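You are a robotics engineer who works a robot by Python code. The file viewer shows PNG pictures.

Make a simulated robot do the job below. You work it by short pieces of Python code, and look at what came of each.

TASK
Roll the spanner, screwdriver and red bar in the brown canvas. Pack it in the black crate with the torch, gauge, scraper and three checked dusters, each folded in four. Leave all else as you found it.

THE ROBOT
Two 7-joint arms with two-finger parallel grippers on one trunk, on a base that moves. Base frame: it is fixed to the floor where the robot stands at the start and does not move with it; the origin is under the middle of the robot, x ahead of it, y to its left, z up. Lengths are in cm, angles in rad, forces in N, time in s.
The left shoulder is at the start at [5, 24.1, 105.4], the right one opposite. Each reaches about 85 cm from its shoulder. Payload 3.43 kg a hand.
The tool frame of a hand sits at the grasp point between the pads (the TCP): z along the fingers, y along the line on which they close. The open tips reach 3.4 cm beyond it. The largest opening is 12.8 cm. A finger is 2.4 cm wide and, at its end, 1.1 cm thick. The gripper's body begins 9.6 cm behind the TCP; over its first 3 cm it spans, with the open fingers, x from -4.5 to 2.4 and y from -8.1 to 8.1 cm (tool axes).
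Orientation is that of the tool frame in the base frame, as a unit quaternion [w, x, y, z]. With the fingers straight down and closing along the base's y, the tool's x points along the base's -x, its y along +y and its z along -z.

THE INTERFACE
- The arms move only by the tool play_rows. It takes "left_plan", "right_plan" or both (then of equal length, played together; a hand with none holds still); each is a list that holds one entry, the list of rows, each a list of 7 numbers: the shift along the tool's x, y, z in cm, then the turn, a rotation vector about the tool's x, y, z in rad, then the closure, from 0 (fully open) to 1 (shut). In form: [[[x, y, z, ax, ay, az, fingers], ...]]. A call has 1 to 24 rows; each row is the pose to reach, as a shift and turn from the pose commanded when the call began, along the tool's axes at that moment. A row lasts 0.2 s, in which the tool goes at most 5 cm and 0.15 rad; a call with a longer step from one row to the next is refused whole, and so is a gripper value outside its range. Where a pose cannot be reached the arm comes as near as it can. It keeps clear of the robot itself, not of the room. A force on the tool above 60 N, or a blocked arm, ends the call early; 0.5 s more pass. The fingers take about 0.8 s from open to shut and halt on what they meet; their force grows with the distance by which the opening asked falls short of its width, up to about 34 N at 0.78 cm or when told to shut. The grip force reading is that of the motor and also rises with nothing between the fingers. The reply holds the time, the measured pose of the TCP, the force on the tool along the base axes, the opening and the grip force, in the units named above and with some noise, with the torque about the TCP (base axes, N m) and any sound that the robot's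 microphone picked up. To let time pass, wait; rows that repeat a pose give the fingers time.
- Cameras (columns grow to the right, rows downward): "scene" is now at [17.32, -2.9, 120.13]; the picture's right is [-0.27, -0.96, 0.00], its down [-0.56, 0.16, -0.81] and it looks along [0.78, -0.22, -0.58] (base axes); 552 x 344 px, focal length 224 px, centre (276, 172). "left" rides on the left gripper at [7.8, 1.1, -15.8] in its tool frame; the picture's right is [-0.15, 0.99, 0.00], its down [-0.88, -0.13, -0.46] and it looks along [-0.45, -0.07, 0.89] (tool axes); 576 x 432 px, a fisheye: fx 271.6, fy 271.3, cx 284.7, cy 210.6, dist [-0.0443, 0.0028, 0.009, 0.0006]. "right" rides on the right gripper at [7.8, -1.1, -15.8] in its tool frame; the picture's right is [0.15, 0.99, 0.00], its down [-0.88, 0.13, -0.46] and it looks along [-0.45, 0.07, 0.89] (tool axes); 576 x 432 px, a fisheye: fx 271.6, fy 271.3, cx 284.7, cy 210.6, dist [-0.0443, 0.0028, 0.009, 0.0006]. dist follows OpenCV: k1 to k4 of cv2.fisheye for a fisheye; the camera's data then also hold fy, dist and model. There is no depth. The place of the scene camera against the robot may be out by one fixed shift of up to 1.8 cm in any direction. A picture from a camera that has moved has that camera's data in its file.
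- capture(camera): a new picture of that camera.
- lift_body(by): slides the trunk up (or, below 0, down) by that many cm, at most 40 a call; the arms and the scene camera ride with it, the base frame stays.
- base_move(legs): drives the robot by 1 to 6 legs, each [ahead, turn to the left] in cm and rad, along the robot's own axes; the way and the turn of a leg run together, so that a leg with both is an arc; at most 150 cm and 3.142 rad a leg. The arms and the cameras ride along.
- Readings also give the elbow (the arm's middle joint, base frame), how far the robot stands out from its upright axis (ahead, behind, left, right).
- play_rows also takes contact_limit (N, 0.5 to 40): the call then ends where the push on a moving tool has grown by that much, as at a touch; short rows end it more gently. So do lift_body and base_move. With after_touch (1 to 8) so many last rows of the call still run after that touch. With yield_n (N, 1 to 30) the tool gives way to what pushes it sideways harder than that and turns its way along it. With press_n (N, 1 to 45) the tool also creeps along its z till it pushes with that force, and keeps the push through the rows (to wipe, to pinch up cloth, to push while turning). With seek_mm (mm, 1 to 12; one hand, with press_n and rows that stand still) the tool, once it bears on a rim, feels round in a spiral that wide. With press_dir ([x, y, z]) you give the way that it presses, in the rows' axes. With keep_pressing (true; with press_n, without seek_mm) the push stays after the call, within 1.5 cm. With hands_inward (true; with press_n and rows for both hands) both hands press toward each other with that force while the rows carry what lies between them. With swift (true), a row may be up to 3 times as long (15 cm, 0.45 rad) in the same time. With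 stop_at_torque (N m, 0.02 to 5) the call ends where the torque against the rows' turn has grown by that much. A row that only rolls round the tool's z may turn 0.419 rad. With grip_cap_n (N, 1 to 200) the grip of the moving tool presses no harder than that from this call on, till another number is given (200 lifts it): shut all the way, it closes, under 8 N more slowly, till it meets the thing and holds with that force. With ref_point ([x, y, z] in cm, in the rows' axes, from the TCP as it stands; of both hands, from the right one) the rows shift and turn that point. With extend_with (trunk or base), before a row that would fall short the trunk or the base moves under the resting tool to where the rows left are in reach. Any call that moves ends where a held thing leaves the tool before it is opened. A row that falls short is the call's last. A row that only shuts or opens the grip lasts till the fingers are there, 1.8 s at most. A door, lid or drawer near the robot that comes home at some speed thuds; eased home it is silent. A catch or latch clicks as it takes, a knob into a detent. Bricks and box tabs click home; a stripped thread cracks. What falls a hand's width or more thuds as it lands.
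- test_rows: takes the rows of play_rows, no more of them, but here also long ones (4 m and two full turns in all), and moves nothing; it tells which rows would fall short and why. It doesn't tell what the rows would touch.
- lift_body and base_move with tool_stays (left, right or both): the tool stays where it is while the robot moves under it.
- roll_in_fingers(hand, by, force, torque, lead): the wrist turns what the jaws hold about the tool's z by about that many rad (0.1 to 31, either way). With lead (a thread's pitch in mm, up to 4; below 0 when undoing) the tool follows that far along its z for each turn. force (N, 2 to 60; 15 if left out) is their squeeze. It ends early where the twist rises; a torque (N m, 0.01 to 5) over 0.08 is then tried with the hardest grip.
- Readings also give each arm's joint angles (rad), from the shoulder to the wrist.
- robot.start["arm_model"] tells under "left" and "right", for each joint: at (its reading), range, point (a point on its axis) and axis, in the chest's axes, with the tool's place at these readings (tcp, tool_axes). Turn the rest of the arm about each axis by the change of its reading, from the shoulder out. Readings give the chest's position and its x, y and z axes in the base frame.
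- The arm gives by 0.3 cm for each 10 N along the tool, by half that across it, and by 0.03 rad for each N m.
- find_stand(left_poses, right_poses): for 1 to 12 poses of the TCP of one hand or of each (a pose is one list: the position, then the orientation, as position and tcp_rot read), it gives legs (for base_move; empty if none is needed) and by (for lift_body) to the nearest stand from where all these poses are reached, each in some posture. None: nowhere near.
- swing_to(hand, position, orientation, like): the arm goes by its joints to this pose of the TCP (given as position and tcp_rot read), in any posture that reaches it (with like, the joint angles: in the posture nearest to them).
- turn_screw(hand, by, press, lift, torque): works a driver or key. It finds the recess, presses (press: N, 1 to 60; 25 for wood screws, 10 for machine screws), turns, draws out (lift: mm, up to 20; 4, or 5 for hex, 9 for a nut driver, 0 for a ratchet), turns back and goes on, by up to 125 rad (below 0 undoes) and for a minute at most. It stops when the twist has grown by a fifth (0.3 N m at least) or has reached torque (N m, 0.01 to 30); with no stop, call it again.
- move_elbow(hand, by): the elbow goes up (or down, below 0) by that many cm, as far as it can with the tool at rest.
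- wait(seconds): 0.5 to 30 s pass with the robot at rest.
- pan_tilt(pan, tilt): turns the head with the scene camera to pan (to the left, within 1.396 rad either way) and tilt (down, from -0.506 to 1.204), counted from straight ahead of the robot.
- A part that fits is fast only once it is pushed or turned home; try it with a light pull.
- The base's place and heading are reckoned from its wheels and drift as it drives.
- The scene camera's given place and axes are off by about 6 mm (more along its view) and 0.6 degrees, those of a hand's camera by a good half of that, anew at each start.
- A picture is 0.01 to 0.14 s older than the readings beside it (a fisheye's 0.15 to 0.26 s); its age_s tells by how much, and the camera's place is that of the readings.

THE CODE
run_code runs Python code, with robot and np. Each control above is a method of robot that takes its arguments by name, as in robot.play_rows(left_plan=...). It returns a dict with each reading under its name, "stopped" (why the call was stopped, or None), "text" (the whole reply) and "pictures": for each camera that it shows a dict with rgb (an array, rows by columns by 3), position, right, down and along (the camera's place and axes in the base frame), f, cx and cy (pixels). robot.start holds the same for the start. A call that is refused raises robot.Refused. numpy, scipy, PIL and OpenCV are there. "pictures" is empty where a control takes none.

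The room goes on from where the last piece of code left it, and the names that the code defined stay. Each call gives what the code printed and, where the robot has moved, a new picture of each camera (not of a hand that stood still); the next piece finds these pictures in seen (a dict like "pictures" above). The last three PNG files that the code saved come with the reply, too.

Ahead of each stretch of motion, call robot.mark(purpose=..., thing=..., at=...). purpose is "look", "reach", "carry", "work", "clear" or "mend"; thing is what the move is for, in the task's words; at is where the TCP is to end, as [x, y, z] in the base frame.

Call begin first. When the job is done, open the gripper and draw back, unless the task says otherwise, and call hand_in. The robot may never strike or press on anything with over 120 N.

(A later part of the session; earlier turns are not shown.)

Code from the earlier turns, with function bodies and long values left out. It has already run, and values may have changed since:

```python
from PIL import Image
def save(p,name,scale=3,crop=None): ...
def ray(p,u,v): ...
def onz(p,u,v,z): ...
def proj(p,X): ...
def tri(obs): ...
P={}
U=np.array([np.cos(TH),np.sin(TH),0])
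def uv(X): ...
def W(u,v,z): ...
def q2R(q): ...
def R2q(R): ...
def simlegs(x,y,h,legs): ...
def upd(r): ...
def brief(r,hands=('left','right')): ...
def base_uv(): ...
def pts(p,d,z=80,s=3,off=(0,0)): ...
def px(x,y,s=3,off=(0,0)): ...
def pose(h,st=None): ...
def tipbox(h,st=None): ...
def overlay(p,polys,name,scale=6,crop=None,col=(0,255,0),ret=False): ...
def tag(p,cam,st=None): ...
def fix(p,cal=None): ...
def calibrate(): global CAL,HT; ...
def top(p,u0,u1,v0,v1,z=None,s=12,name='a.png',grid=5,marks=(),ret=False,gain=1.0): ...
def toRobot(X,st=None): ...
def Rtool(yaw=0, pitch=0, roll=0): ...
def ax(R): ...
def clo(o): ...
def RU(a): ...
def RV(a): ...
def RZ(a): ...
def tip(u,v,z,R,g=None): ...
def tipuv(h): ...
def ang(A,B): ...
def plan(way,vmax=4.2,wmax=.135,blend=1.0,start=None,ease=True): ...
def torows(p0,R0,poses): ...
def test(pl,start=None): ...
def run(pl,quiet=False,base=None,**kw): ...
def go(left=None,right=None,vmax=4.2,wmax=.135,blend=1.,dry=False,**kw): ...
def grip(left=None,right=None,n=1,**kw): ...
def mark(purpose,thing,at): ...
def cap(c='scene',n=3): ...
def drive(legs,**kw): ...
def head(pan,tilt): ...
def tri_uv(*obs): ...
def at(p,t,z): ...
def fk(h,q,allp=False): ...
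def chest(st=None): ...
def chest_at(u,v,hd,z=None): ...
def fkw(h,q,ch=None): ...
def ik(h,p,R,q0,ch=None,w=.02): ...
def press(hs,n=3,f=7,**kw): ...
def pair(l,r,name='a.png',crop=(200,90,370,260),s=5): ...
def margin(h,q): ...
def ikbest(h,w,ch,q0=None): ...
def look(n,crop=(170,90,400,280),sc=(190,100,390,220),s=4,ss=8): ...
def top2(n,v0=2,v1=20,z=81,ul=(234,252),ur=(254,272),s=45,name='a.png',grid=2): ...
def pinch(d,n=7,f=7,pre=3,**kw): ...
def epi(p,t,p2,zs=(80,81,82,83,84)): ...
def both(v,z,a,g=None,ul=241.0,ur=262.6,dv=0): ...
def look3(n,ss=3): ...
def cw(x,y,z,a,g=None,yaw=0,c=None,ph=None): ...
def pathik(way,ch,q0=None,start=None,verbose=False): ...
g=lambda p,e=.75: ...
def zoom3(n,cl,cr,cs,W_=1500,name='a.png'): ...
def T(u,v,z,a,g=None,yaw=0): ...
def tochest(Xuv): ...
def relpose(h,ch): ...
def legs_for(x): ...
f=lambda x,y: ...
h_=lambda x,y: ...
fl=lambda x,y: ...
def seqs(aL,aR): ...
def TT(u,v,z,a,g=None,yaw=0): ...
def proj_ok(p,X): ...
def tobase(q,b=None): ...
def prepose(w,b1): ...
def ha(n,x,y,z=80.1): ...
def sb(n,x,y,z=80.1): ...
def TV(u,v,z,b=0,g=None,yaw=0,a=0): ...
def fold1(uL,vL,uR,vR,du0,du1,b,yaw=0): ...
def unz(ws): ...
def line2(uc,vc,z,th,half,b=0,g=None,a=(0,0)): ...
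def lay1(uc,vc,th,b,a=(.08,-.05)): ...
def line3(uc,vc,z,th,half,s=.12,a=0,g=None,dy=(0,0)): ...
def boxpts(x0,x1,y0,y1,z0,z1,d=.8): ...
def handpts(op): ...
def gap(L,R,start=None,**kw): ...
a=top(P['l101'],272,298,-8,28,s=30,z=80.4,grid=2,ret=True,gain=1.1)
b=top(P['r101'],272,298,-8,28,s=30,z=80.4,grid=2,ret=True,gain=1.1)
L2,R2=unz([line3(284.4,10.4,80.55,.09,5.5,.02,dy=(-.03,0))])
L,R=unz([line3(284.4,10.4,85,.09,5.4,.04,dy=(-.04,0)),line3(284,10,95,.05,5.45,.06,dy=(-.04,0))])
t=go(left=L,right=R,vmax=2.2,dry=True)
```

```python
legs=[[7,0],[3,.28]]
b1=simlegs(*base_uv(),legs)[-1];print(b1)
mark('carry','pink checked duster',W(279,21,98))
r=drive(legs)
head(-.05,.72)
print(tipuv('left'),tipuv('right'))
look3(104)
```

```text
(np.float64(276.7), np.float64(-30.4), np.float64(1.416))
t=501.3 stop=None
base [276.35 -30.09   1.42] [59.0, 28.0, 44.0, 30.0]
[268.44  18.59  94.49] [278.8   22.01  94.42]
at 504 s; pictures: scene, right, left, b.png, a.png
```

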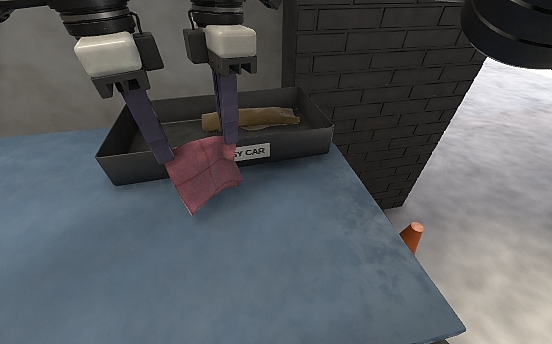

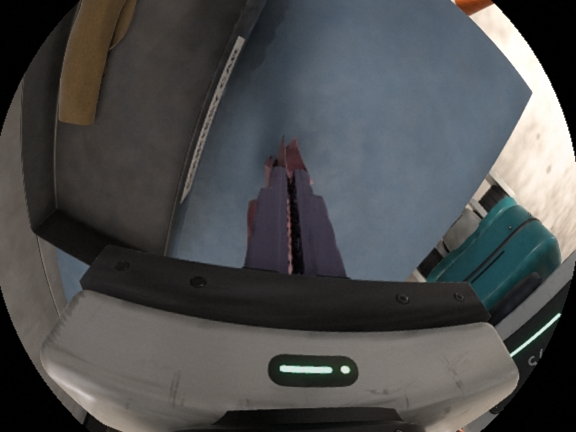

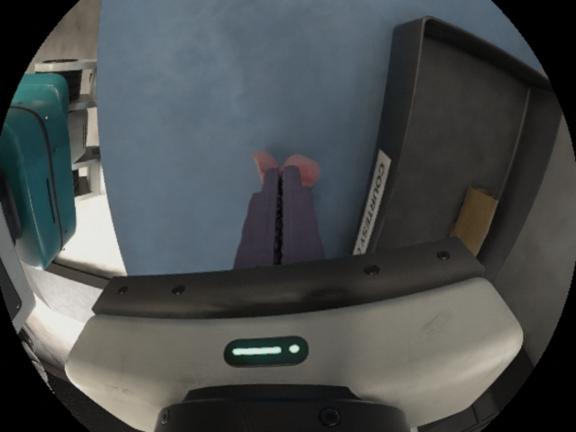

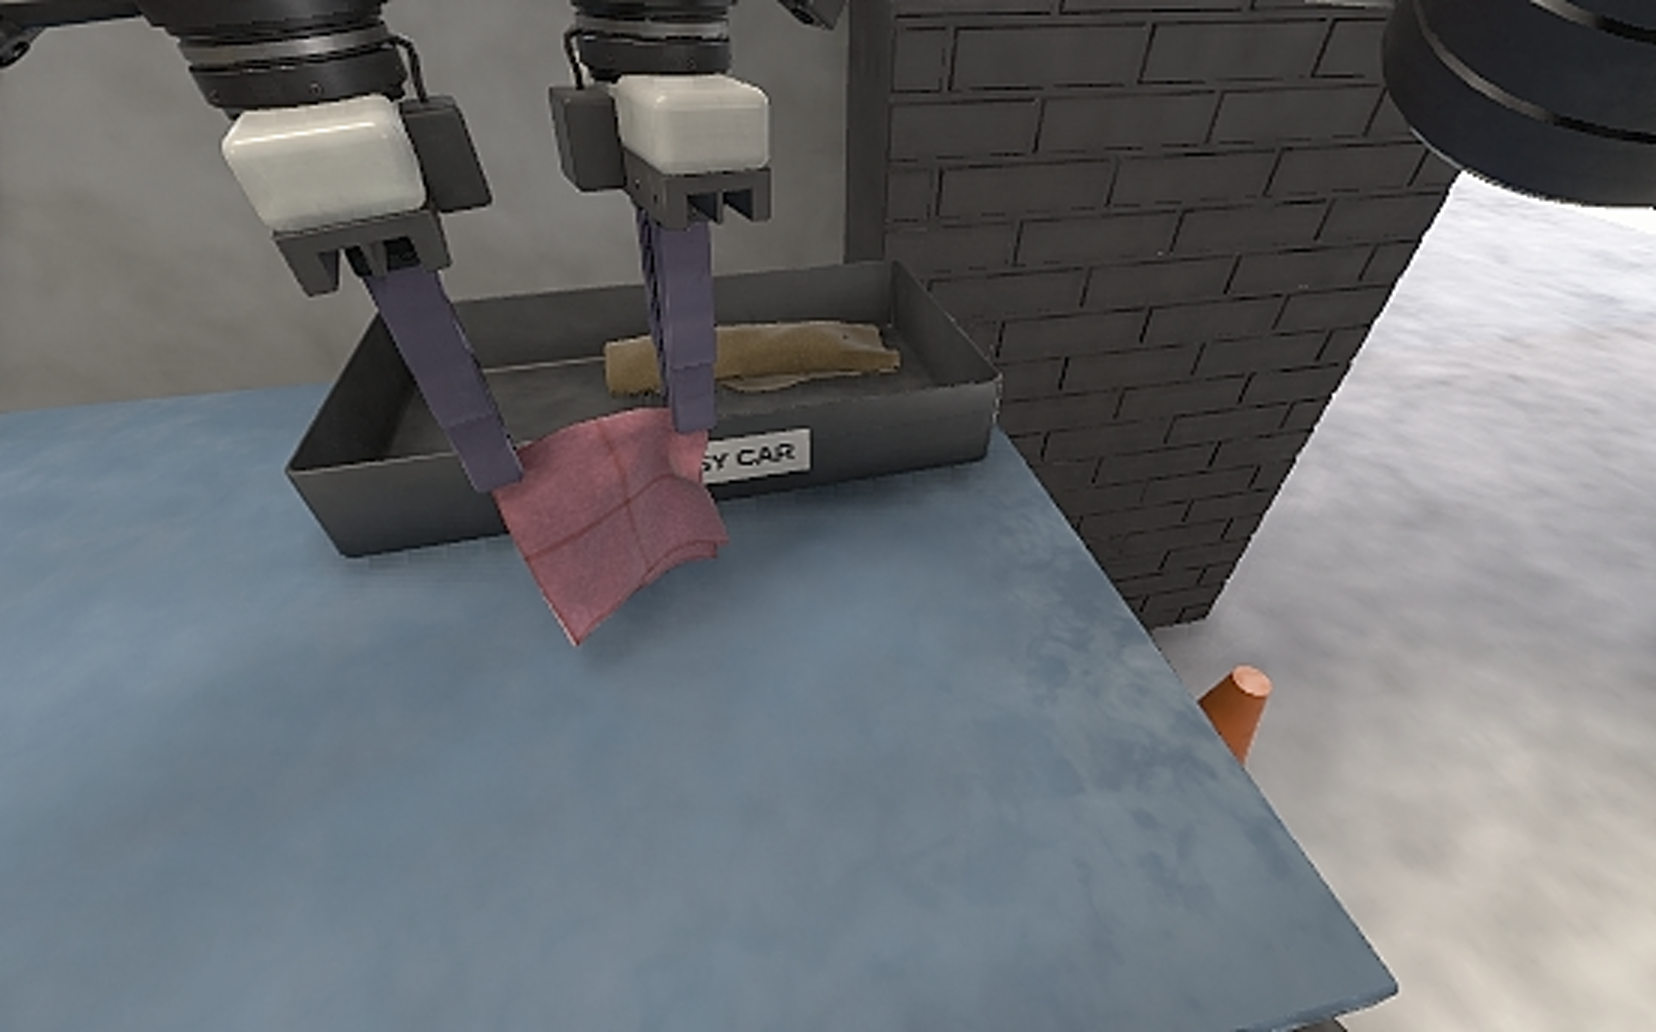

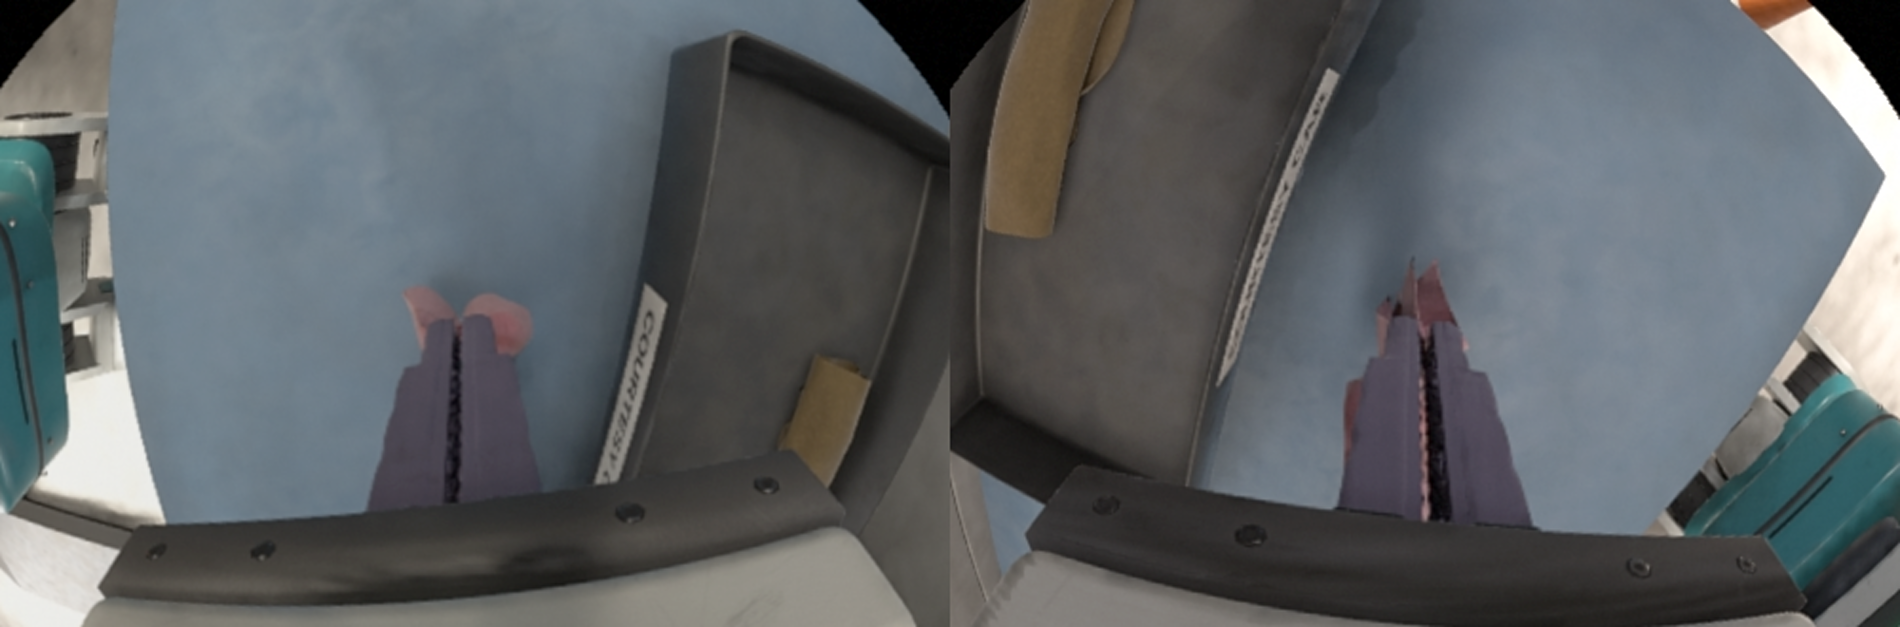

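```python
print('fl',sb(104,287,471,88.2),ha(104,728,37,88.2),'fr',sb(104,1001,378,88.2),'br',sb(104,894,261,88.2))
print('roll',sb(104,612,393,80.6),sb(104,775,392,80.5),sb(104,897,372,80.6),ha(104,1053,236,81.5))
def laycrate(uc,vend,zend=81.9,aend=.34,th=.04,half=5.45,s=.06,v0=None):
    v0=vend+9.5 if v0 is None else v0
    up=[line3(uc-4,27,100,th+.08,half,s,.15),line3(uc,38,100.5,th,half,s,.5),line3(uc,v0-.5,97,th,half,s,.78)]
    dn=[line3(uc,v0-.5,93,th,half,s,.74),line3(uc,vend+5.2,87.3,th,half,s,.56),line3(uc,vend+1.6,zend+1.3,th,half,s,aend+.06),line3(uc,vend,zend,th,half,s,aend)]
    return up,dn
up,dn=laycrate(291,39)
L,R=unz(up+dn);t=go(left=L,right=R,vmax=3.2,dry=True);print(gap(L,R))
```

```text
fl [250.81  30.65  88.2 ] [251.44  30.06  88.2 ] fr [304.27  33.49  88.2 ] br [302.42  60.68  88.2 ]
roll [270.23  50.5   80.6 ] [286.7   47.74  80.5 ] [300.15  49.24  80.6 ] [270.04  48.12  81.5 ]
19 rows; every row is in reach
[3.1 3.2 3.3 3.4 3.4 3.4 3.4 3.4 3.4 3.4 3.4 3.4 3.4 3.4 3.4]
at 504 s; pictures: scene
```

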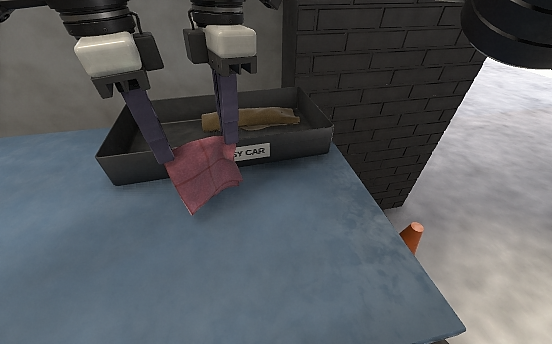

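```python
up,dn=laycrate(291,39,th=.055)
L,R=unz(up)
mark('carry','pink checked duster',R[-1][0])
r=go(left=L,right=R,vmax=2.6,wmax=.11)
look3(105)
```

```text
t=507.7 stop=None
  left joints allow a turn about the tool's z of: [5.411, -0.524]
  right joints allow a turn about the tool's z of: [1.222, -4.887]
 left tip=[285.59  47.64  96.98] err=[ 0.02 -0.05 -0.01]/0.005 F=[ 0.77 -1.85  0.6 ] open=0.20 grip=34.1 q=[ 1.91 -0.22 -2.17  0.44 -1.38  1.03  2.48]
 right tip=[296.54  48.29  97.02] err=[ 0.09 -0.02  0.01]/0.008 F=[-2.27 -1.67  2.  ] open=0.40 grip=32.4 q=[ 1.86  0.1  -1.9   0.61 -1.33  0.87  1.87]
at 508 s; pictures: scene, right, left, b.png, a.png
```

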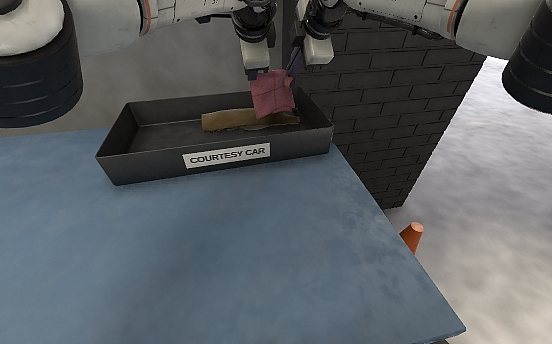

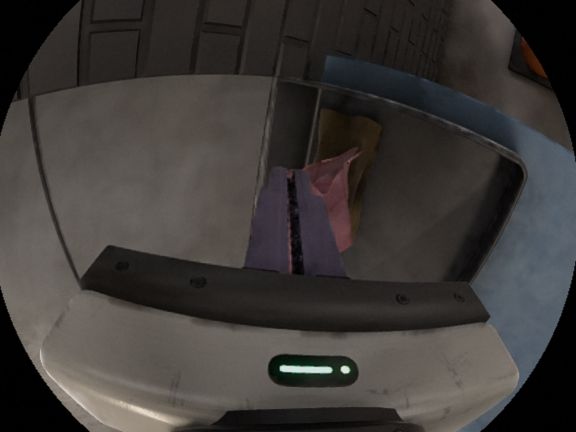

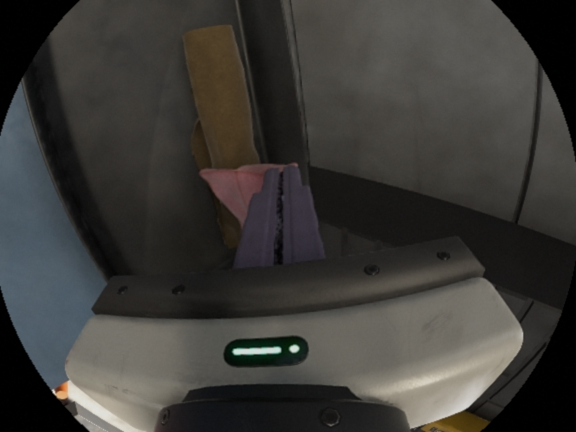

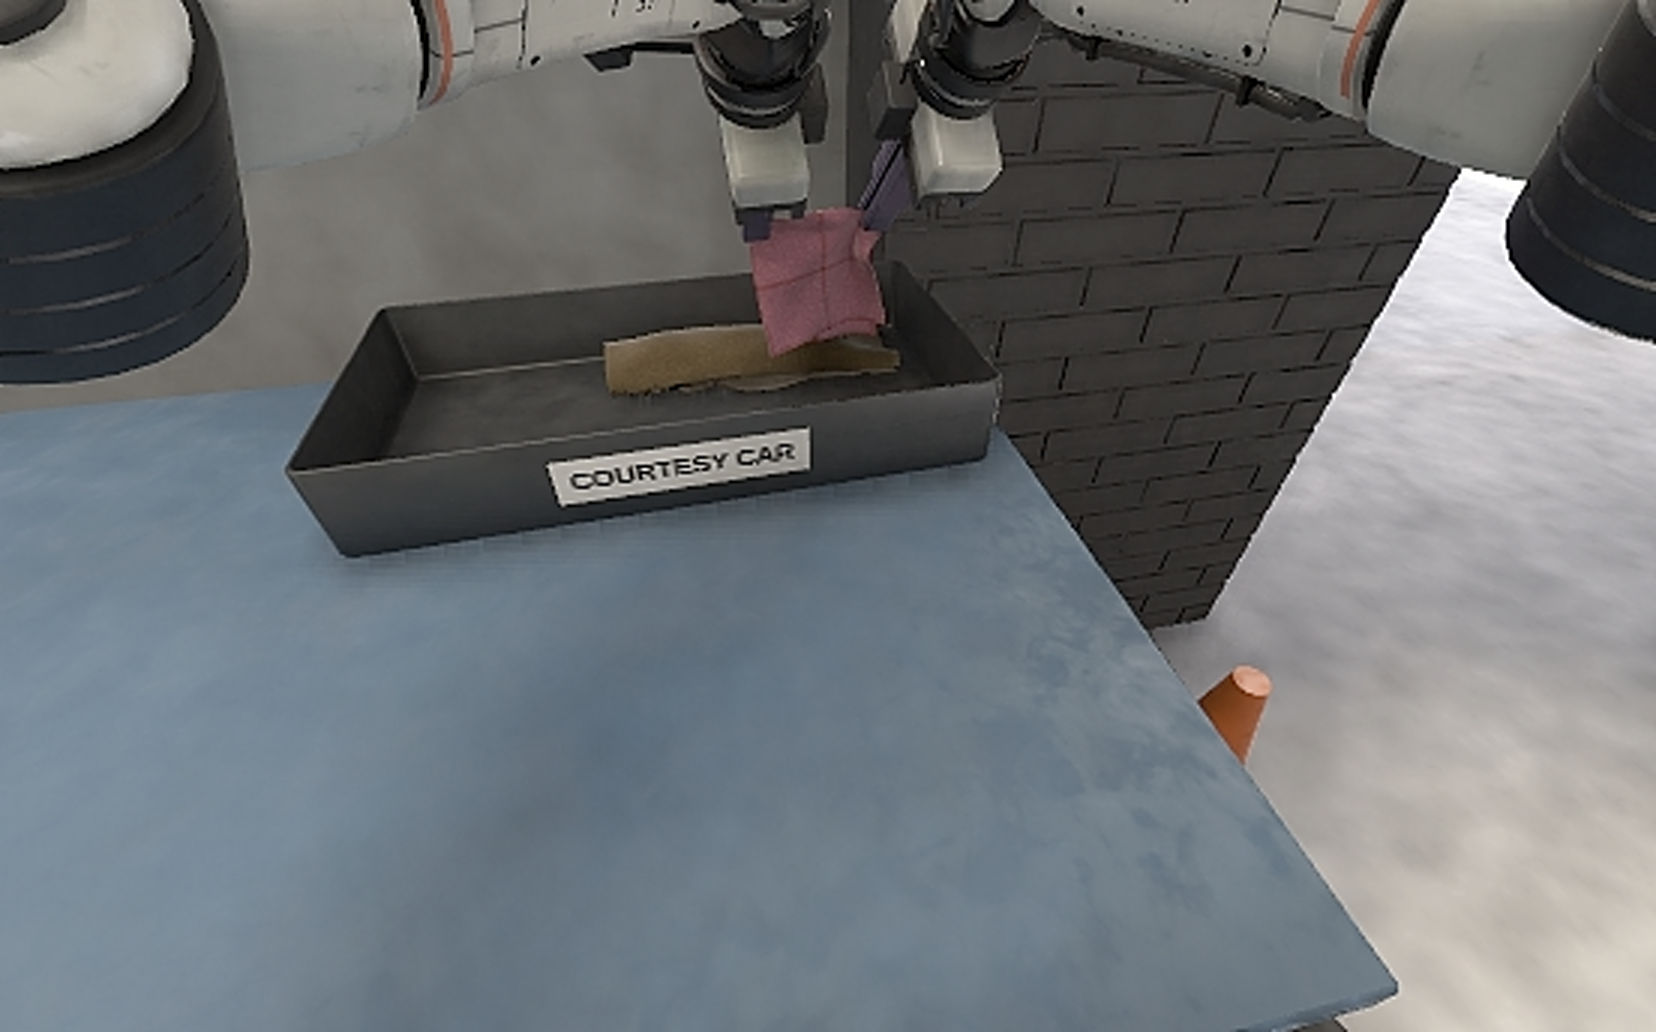

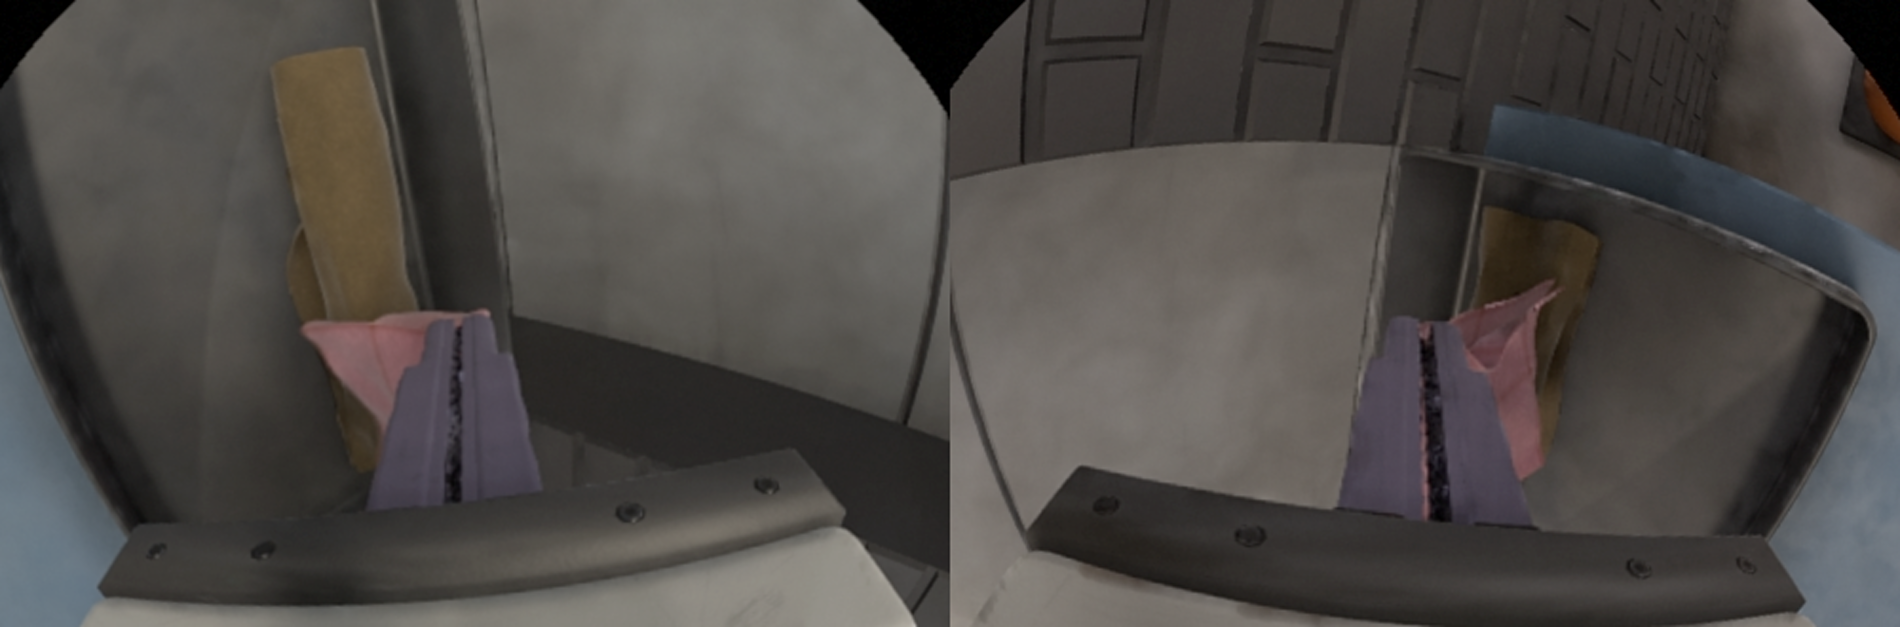

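```python
for xy in ((1868,335),(1772,535),(8,285),(122,520)): print(np.round(ha(105,*xy,88.2),2))
print('near-left lower corner',tri_uv((P['s105'],px(772,355,3,(0,0))),(P['l105'],(40+303/1.9,327/1.9))))
for vend,ae in ((38.6,.27),(38.8,.3)):
    up,dn=laycrate(291,vend,aend=ae,th=.055,v0=48.5)
    L,R=unz(dn);t=go(left=L,right=R,vmax=1.6,dry=True)
```

```text
[303.25  32.88  88.2 ]
[292.83  31.94  88.2 ]
[278.1   31.74  88.2 ]
[290.39  32.37  88.2 ]
near-left lower corner (array([286.38,  46.19,  85.48]), array([0.07, 0.07]))
13 rows; every row is in reach
13 rows; every row is in reach
at 508 s; pictures: scene
```

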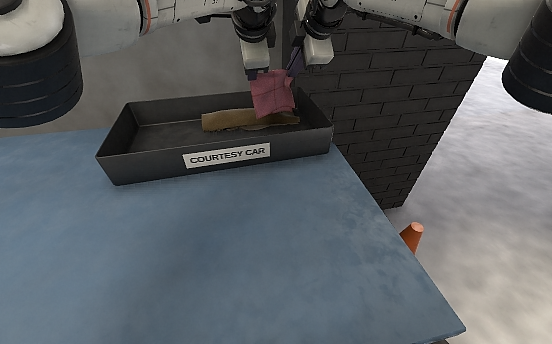

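```python
uc=291;th=.055;half=5.45;s=.06
dn=[line3(uc,49.6,94,th,half,s,.84),line3(uc,47,91.2,th,half,s,.7),line3(uc,42.4,86.3,th,half,s,.48),line3(uc,39.2,83,th,half,s,.31),line3(uc,38.3,81.9,th,half,s,.26)]
L,R=unz(dn);t=go(left=L,right=R,vmax=1.5,wmax=.1,dry=True)
if 'short' not in t['text']:
    mark('carry','pink checked duster',R[-1][0])
    r=go(left=L,right=R,vmax=1.5,wmax=.1)
    look3(106)
```

```text
14 rows; every row is in reach
t=511.6 stop=None
  left joints allow a turn about the tool's z of: [5.236, -0.524]
  right joints allow a turn about the tool's z of: [1.396, -4.712]
 left tip=[285.56  38.11  81.93] err=[0.   0.1  0.03]/0.005 F=[ 0.4  -1.98  0.6 ] open=0.20 grip=33.9 q=[ 1.66 -0.28 -1.92  0.21 -1.31  1.34  2.26]
 right tip=[296.45  38.51  81.94] err=[ 0.01 -0.06  0.05]/0.011 F=[-3.67 -0.16  0.4 ] open=0.40 grip=32.5 q=[ 1.66 -0.09 -1.88  0.22 -1.21  1.33  1.65]
at 513 s; pictures: scene, right, left, b.png, a.png
```

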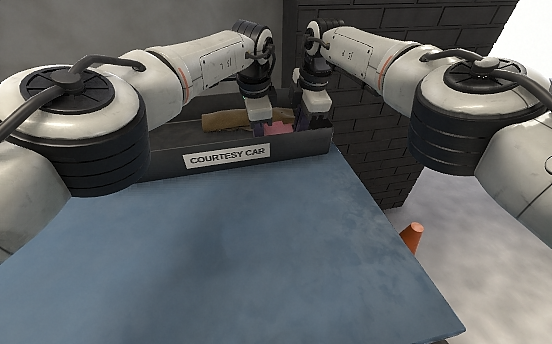

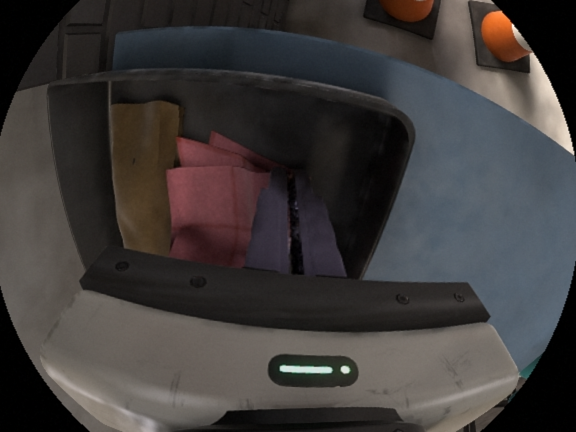

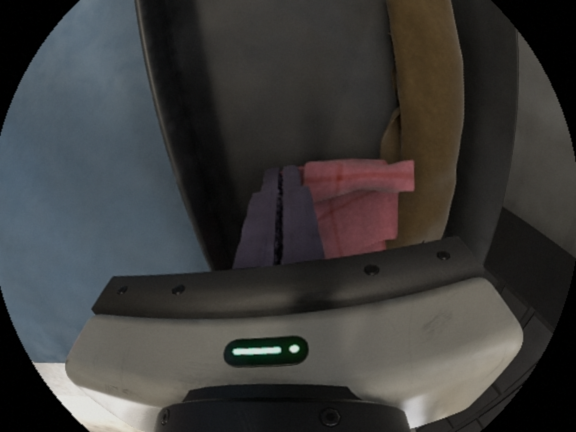

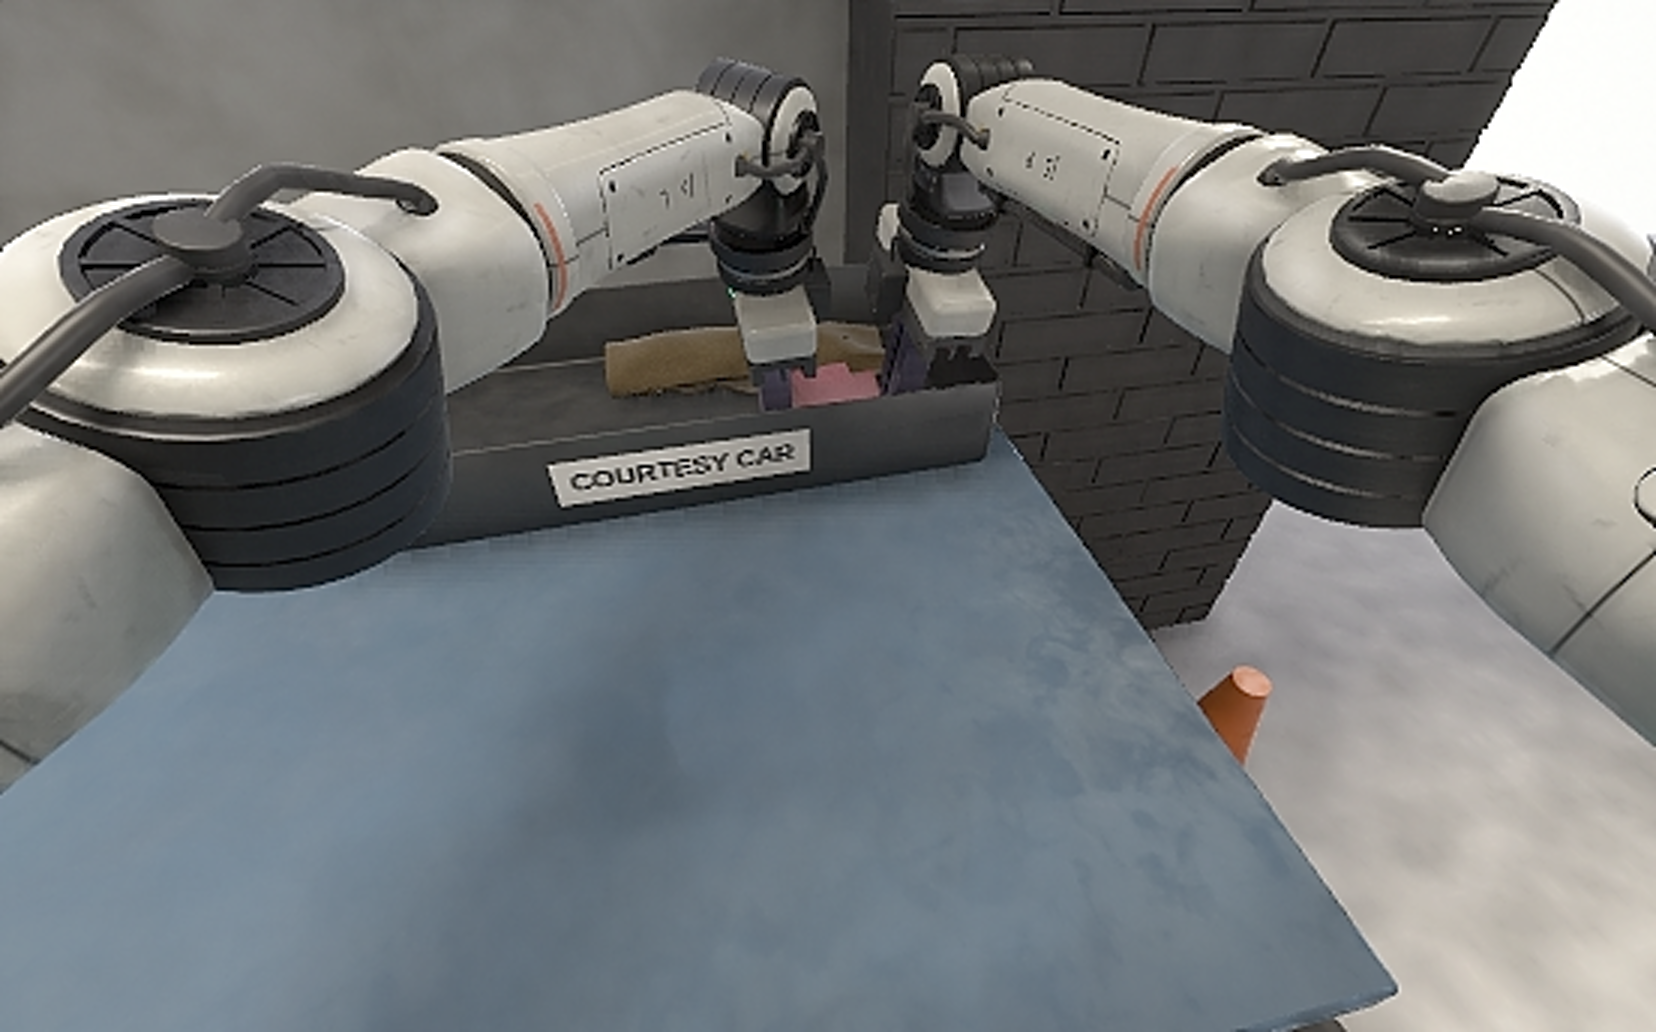

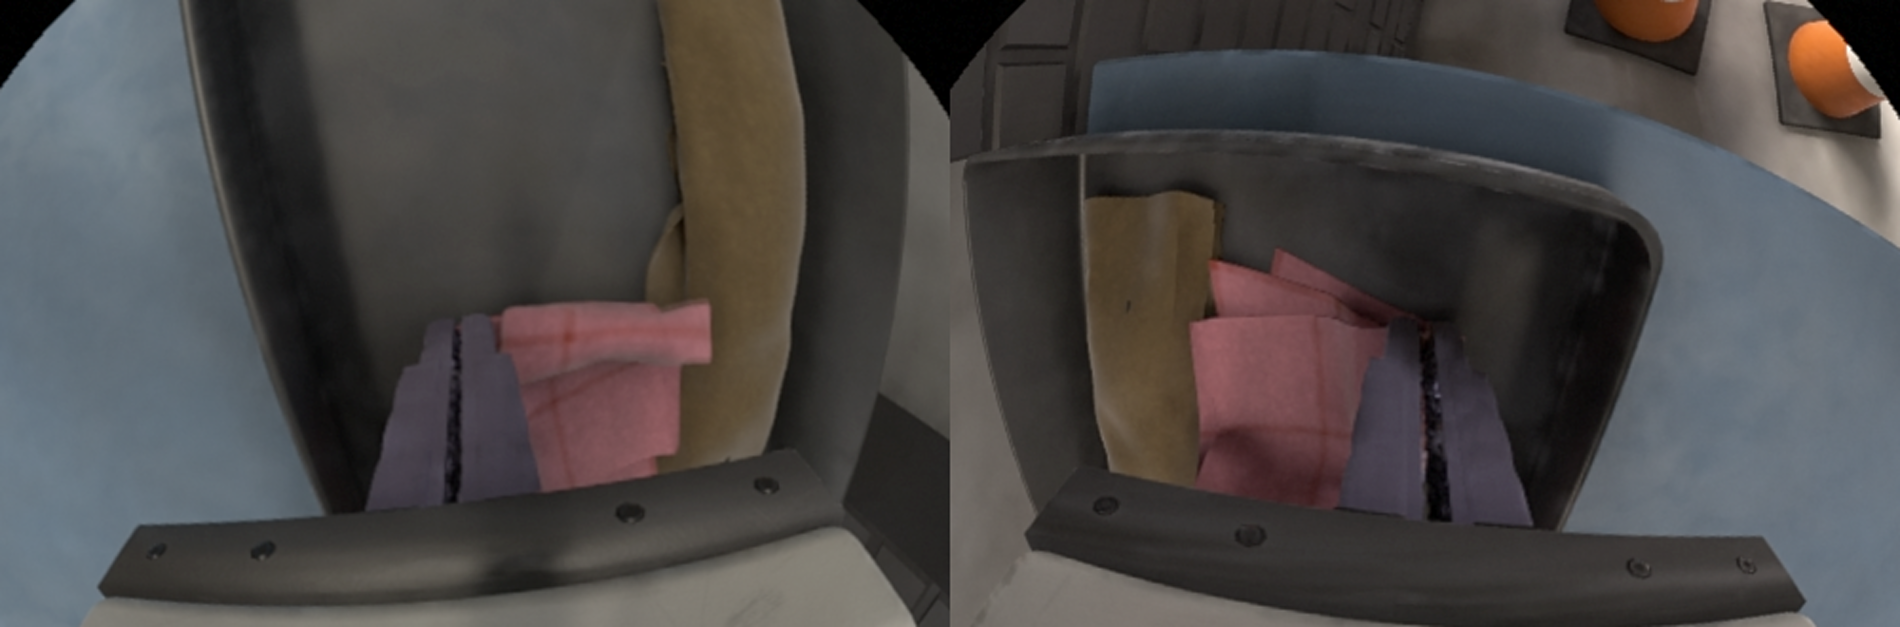

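```python
a=top(P['l106'],278,304,30,58,s=30,z=81.5,grid=2,ret=True,gain=1.4);b=top(P['r106'],278,304,30,58,s=30,z=81.5,grid=2,ret=True,gain=1.4)
Image.fromarray(np.hstack([a,b])).save('a.png')
```

```text
at 513 s; pictures: a.png
```

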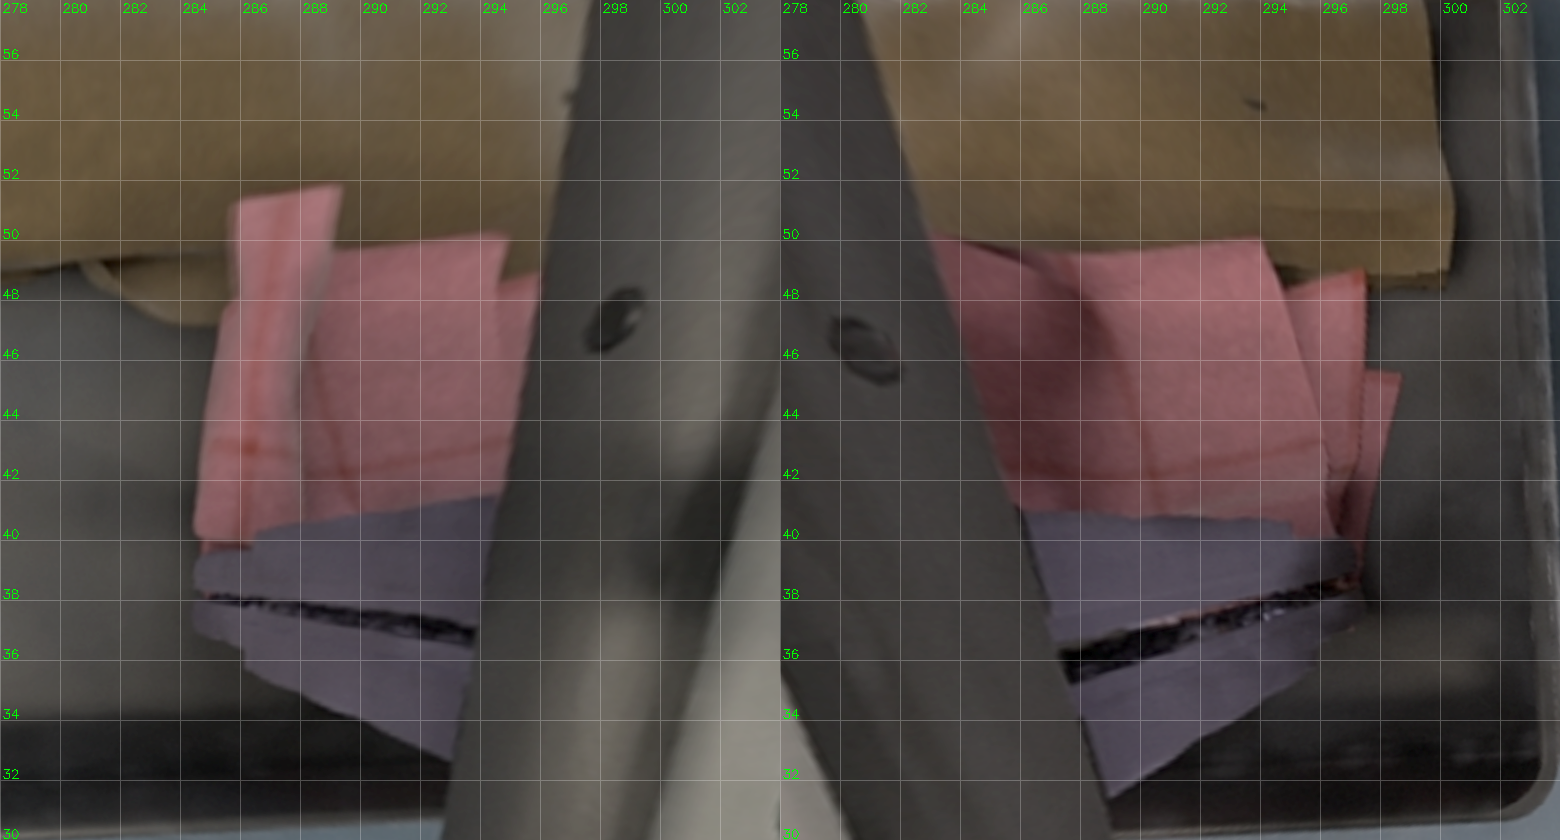

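```python
L,R=unz([line3(uc,38.3,83.5,th,half+.2,s,.26),line3(uc,38,88,th,half+.6,s,.28),line3(uc-1,35,94,th,half+2,s,.25)])
t=go(left=L,right=R,vmax=2.2,dry=True)
if 'short' not in t['text']:
    mark('clear','pink checked duster',R[-1][0])
    r=grip(left=clo(2.2),right=clo(2.2))
    r=go(left=L,right=R,vmax=2.2)
    look3(107)
```

```text
8 rows; every row is in reach
t=513.3 stop=None
  left_mean force: [-0.84, -1.44, 0.79]
  right_mean force: [-3.65, 1.51, 0.52]
  left joints allow a turn about the tool's z of: [5.236, -0.524]
  right joints allow a turn about the tool's z of: [1.396, -4.712]
 left tip=[285.52  38.09  81.9 ] err=[-0.02 -0.02 -0.03]/0.002 F=[-0.37 -1.62  0.7 ] open=2.20 grip=0.0 q=[ 1.66 -0.28 -1.92  0.21 -1.31  1.34  2.26]
 right tip=[296.42  38.56  81.96] err=[-0.    0.04  0.01]/0.007 F=[-3.92 -0.04  0.4 ] open=2.20 grip=0.1 q=[ 1.66 -0.08 -1.88  0.24 -1.2   1.32  1.65]
t=515.4 stop=None
  left joints allow a turn about the tool's z of: [5.411, -0.524]
  right joints allow a turn about the tool's z of: [1.222, -4.712]
 left tip=[282.56  34.6   94.02] err=[0.   0.   0.02]/0.006 F=[ 1.3  -0.06 -0.7 ] open=2.20 grip=0.0 q=[ 1.95 -0.02 -1.86  0.7  -1.26  1.47  2.47]
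 right tip=[297.34  35.39  94.  ] err=[-0.11 -0.03  0.  ]/0.005 F=[-0.36 -0.77  2.6 ] open=2.20 grip=0.1 q=[ 1.91  0.09 -1.85  0.57 -1.19  1.46  1.81]
at 515 s; pictures: scene, right, left, b.png, a.png
```

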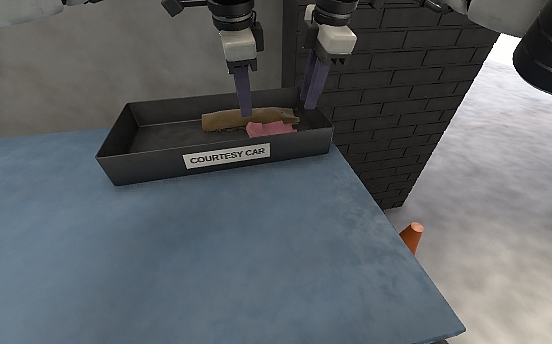

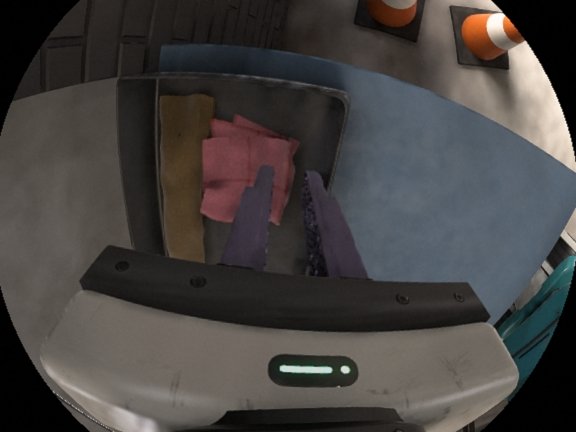

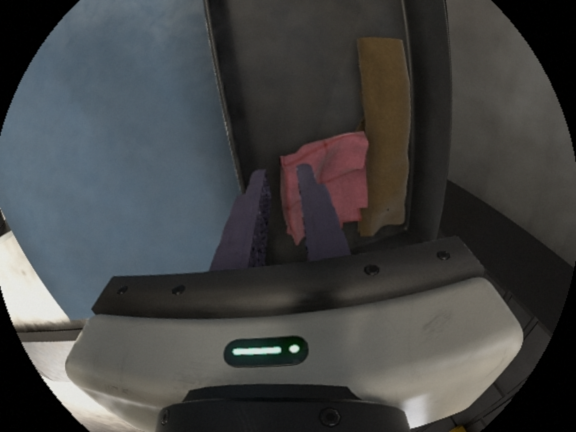

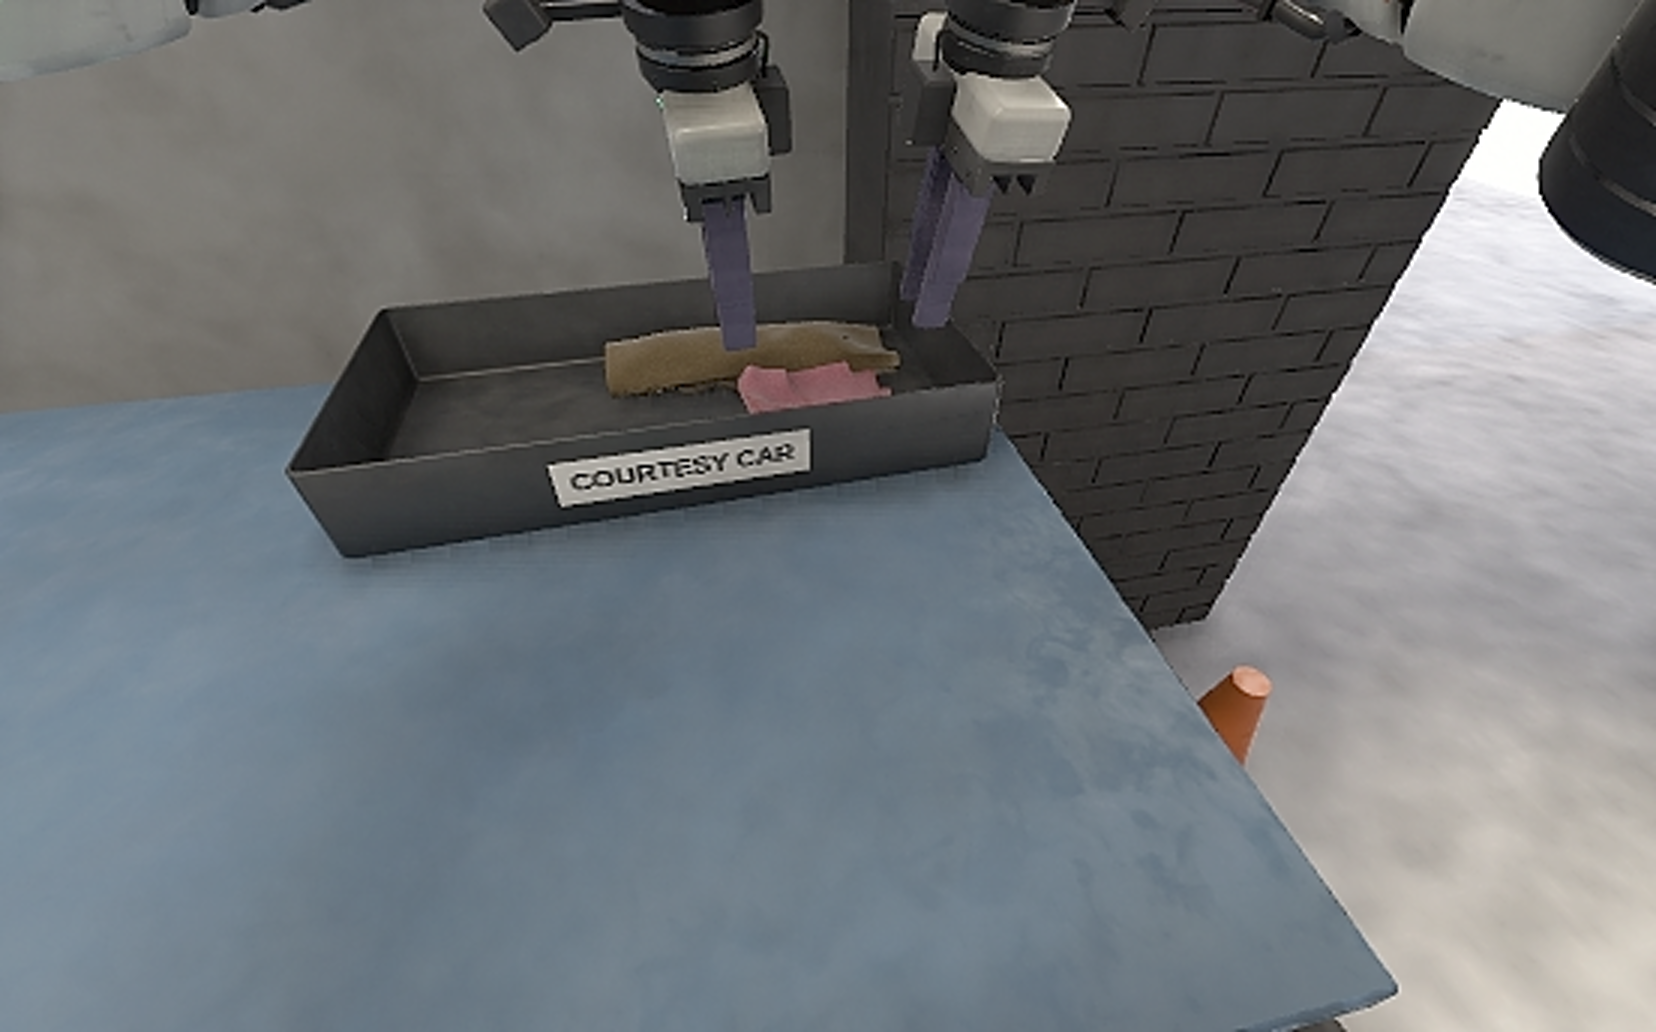

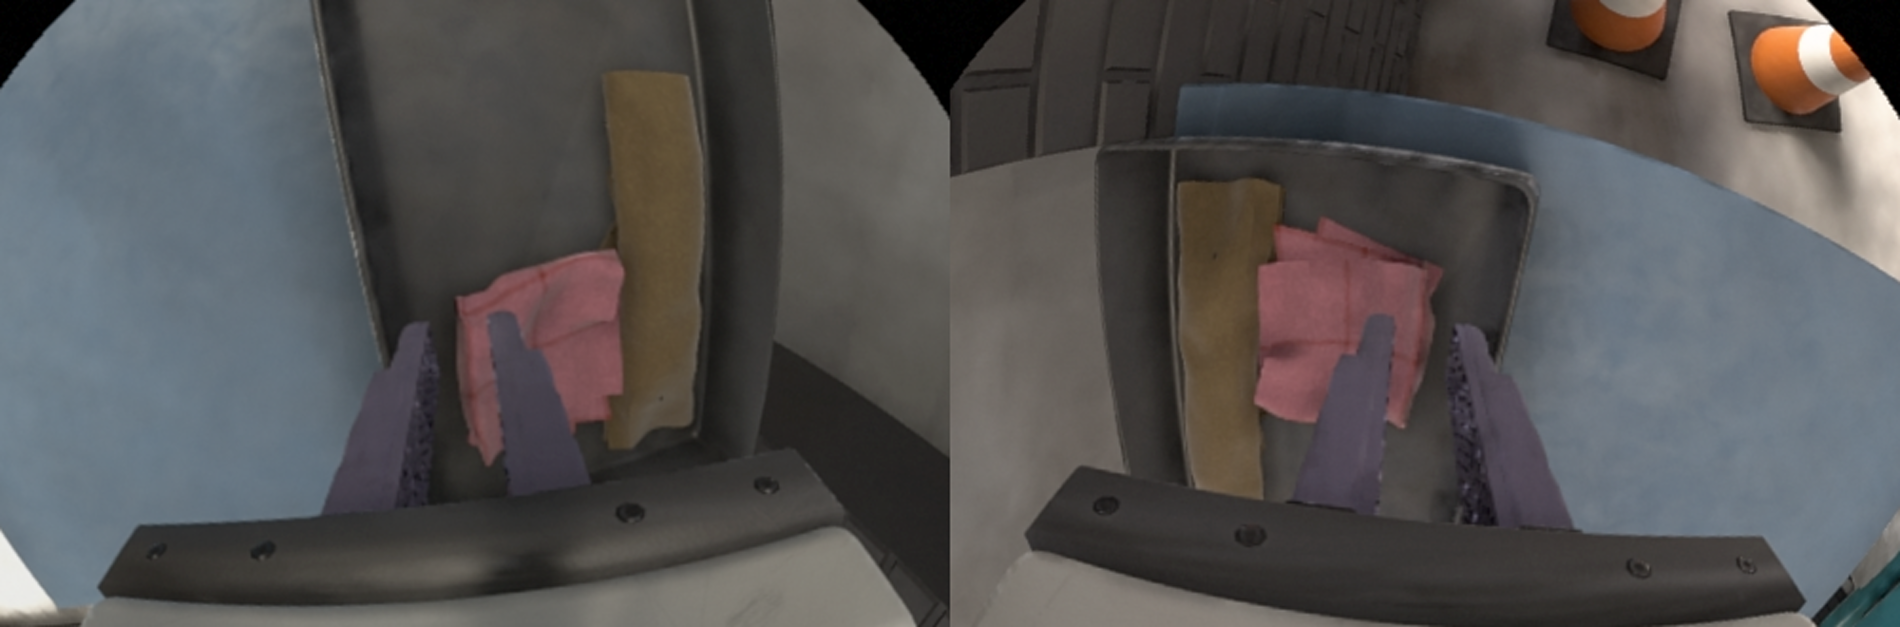

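```python
a=top(P['l107'],278,304,30,58,s=30,z=81.5,grid=2,ret=True,gain=1.4);b=top(P['r107'],278,304,30,58,s=30,z=81.5,grid=2,ret=True,gain=1.4)
Image.fromarray(np.hstack([a,b])).save('a.png')
def two(n,l,r): return tri_uv((P['l%s'%n],(40+l[0]/1.9,l[1]/1.9)),(P['r%s'%n],(40+(r[0]-950)/1.9,r[1]/1.9)))
print('top corner',two(107,(622,393),(1259,266)))
print('2nd corner',two(107,(607,418),(1276,226)))
print('closed corner',two(107,(457,297),(1404,428)))
print('loop far',two(107,(622,262),(1255,402)))
print('ridge right',two(107,(488,464),(1442,268)))
```

```text
top corner (array([294.36,  49.52,  82.35]), array([0.07, 0.07]))
2nd corner (array([297.16,  48.96,  81.3 ]), array([0.02, 0.02]))
closed corner (array([284.77,  37.29,  81.59]), array([0.07, 0.07]))
loop far (array([283.59,  48.89,  82.78]), array([0.03, 0.03]))
ridge right (array([297.37,  37.46,  83.05]), array([0.58, 0.58]))
at 515 s; pictures: a.png
```

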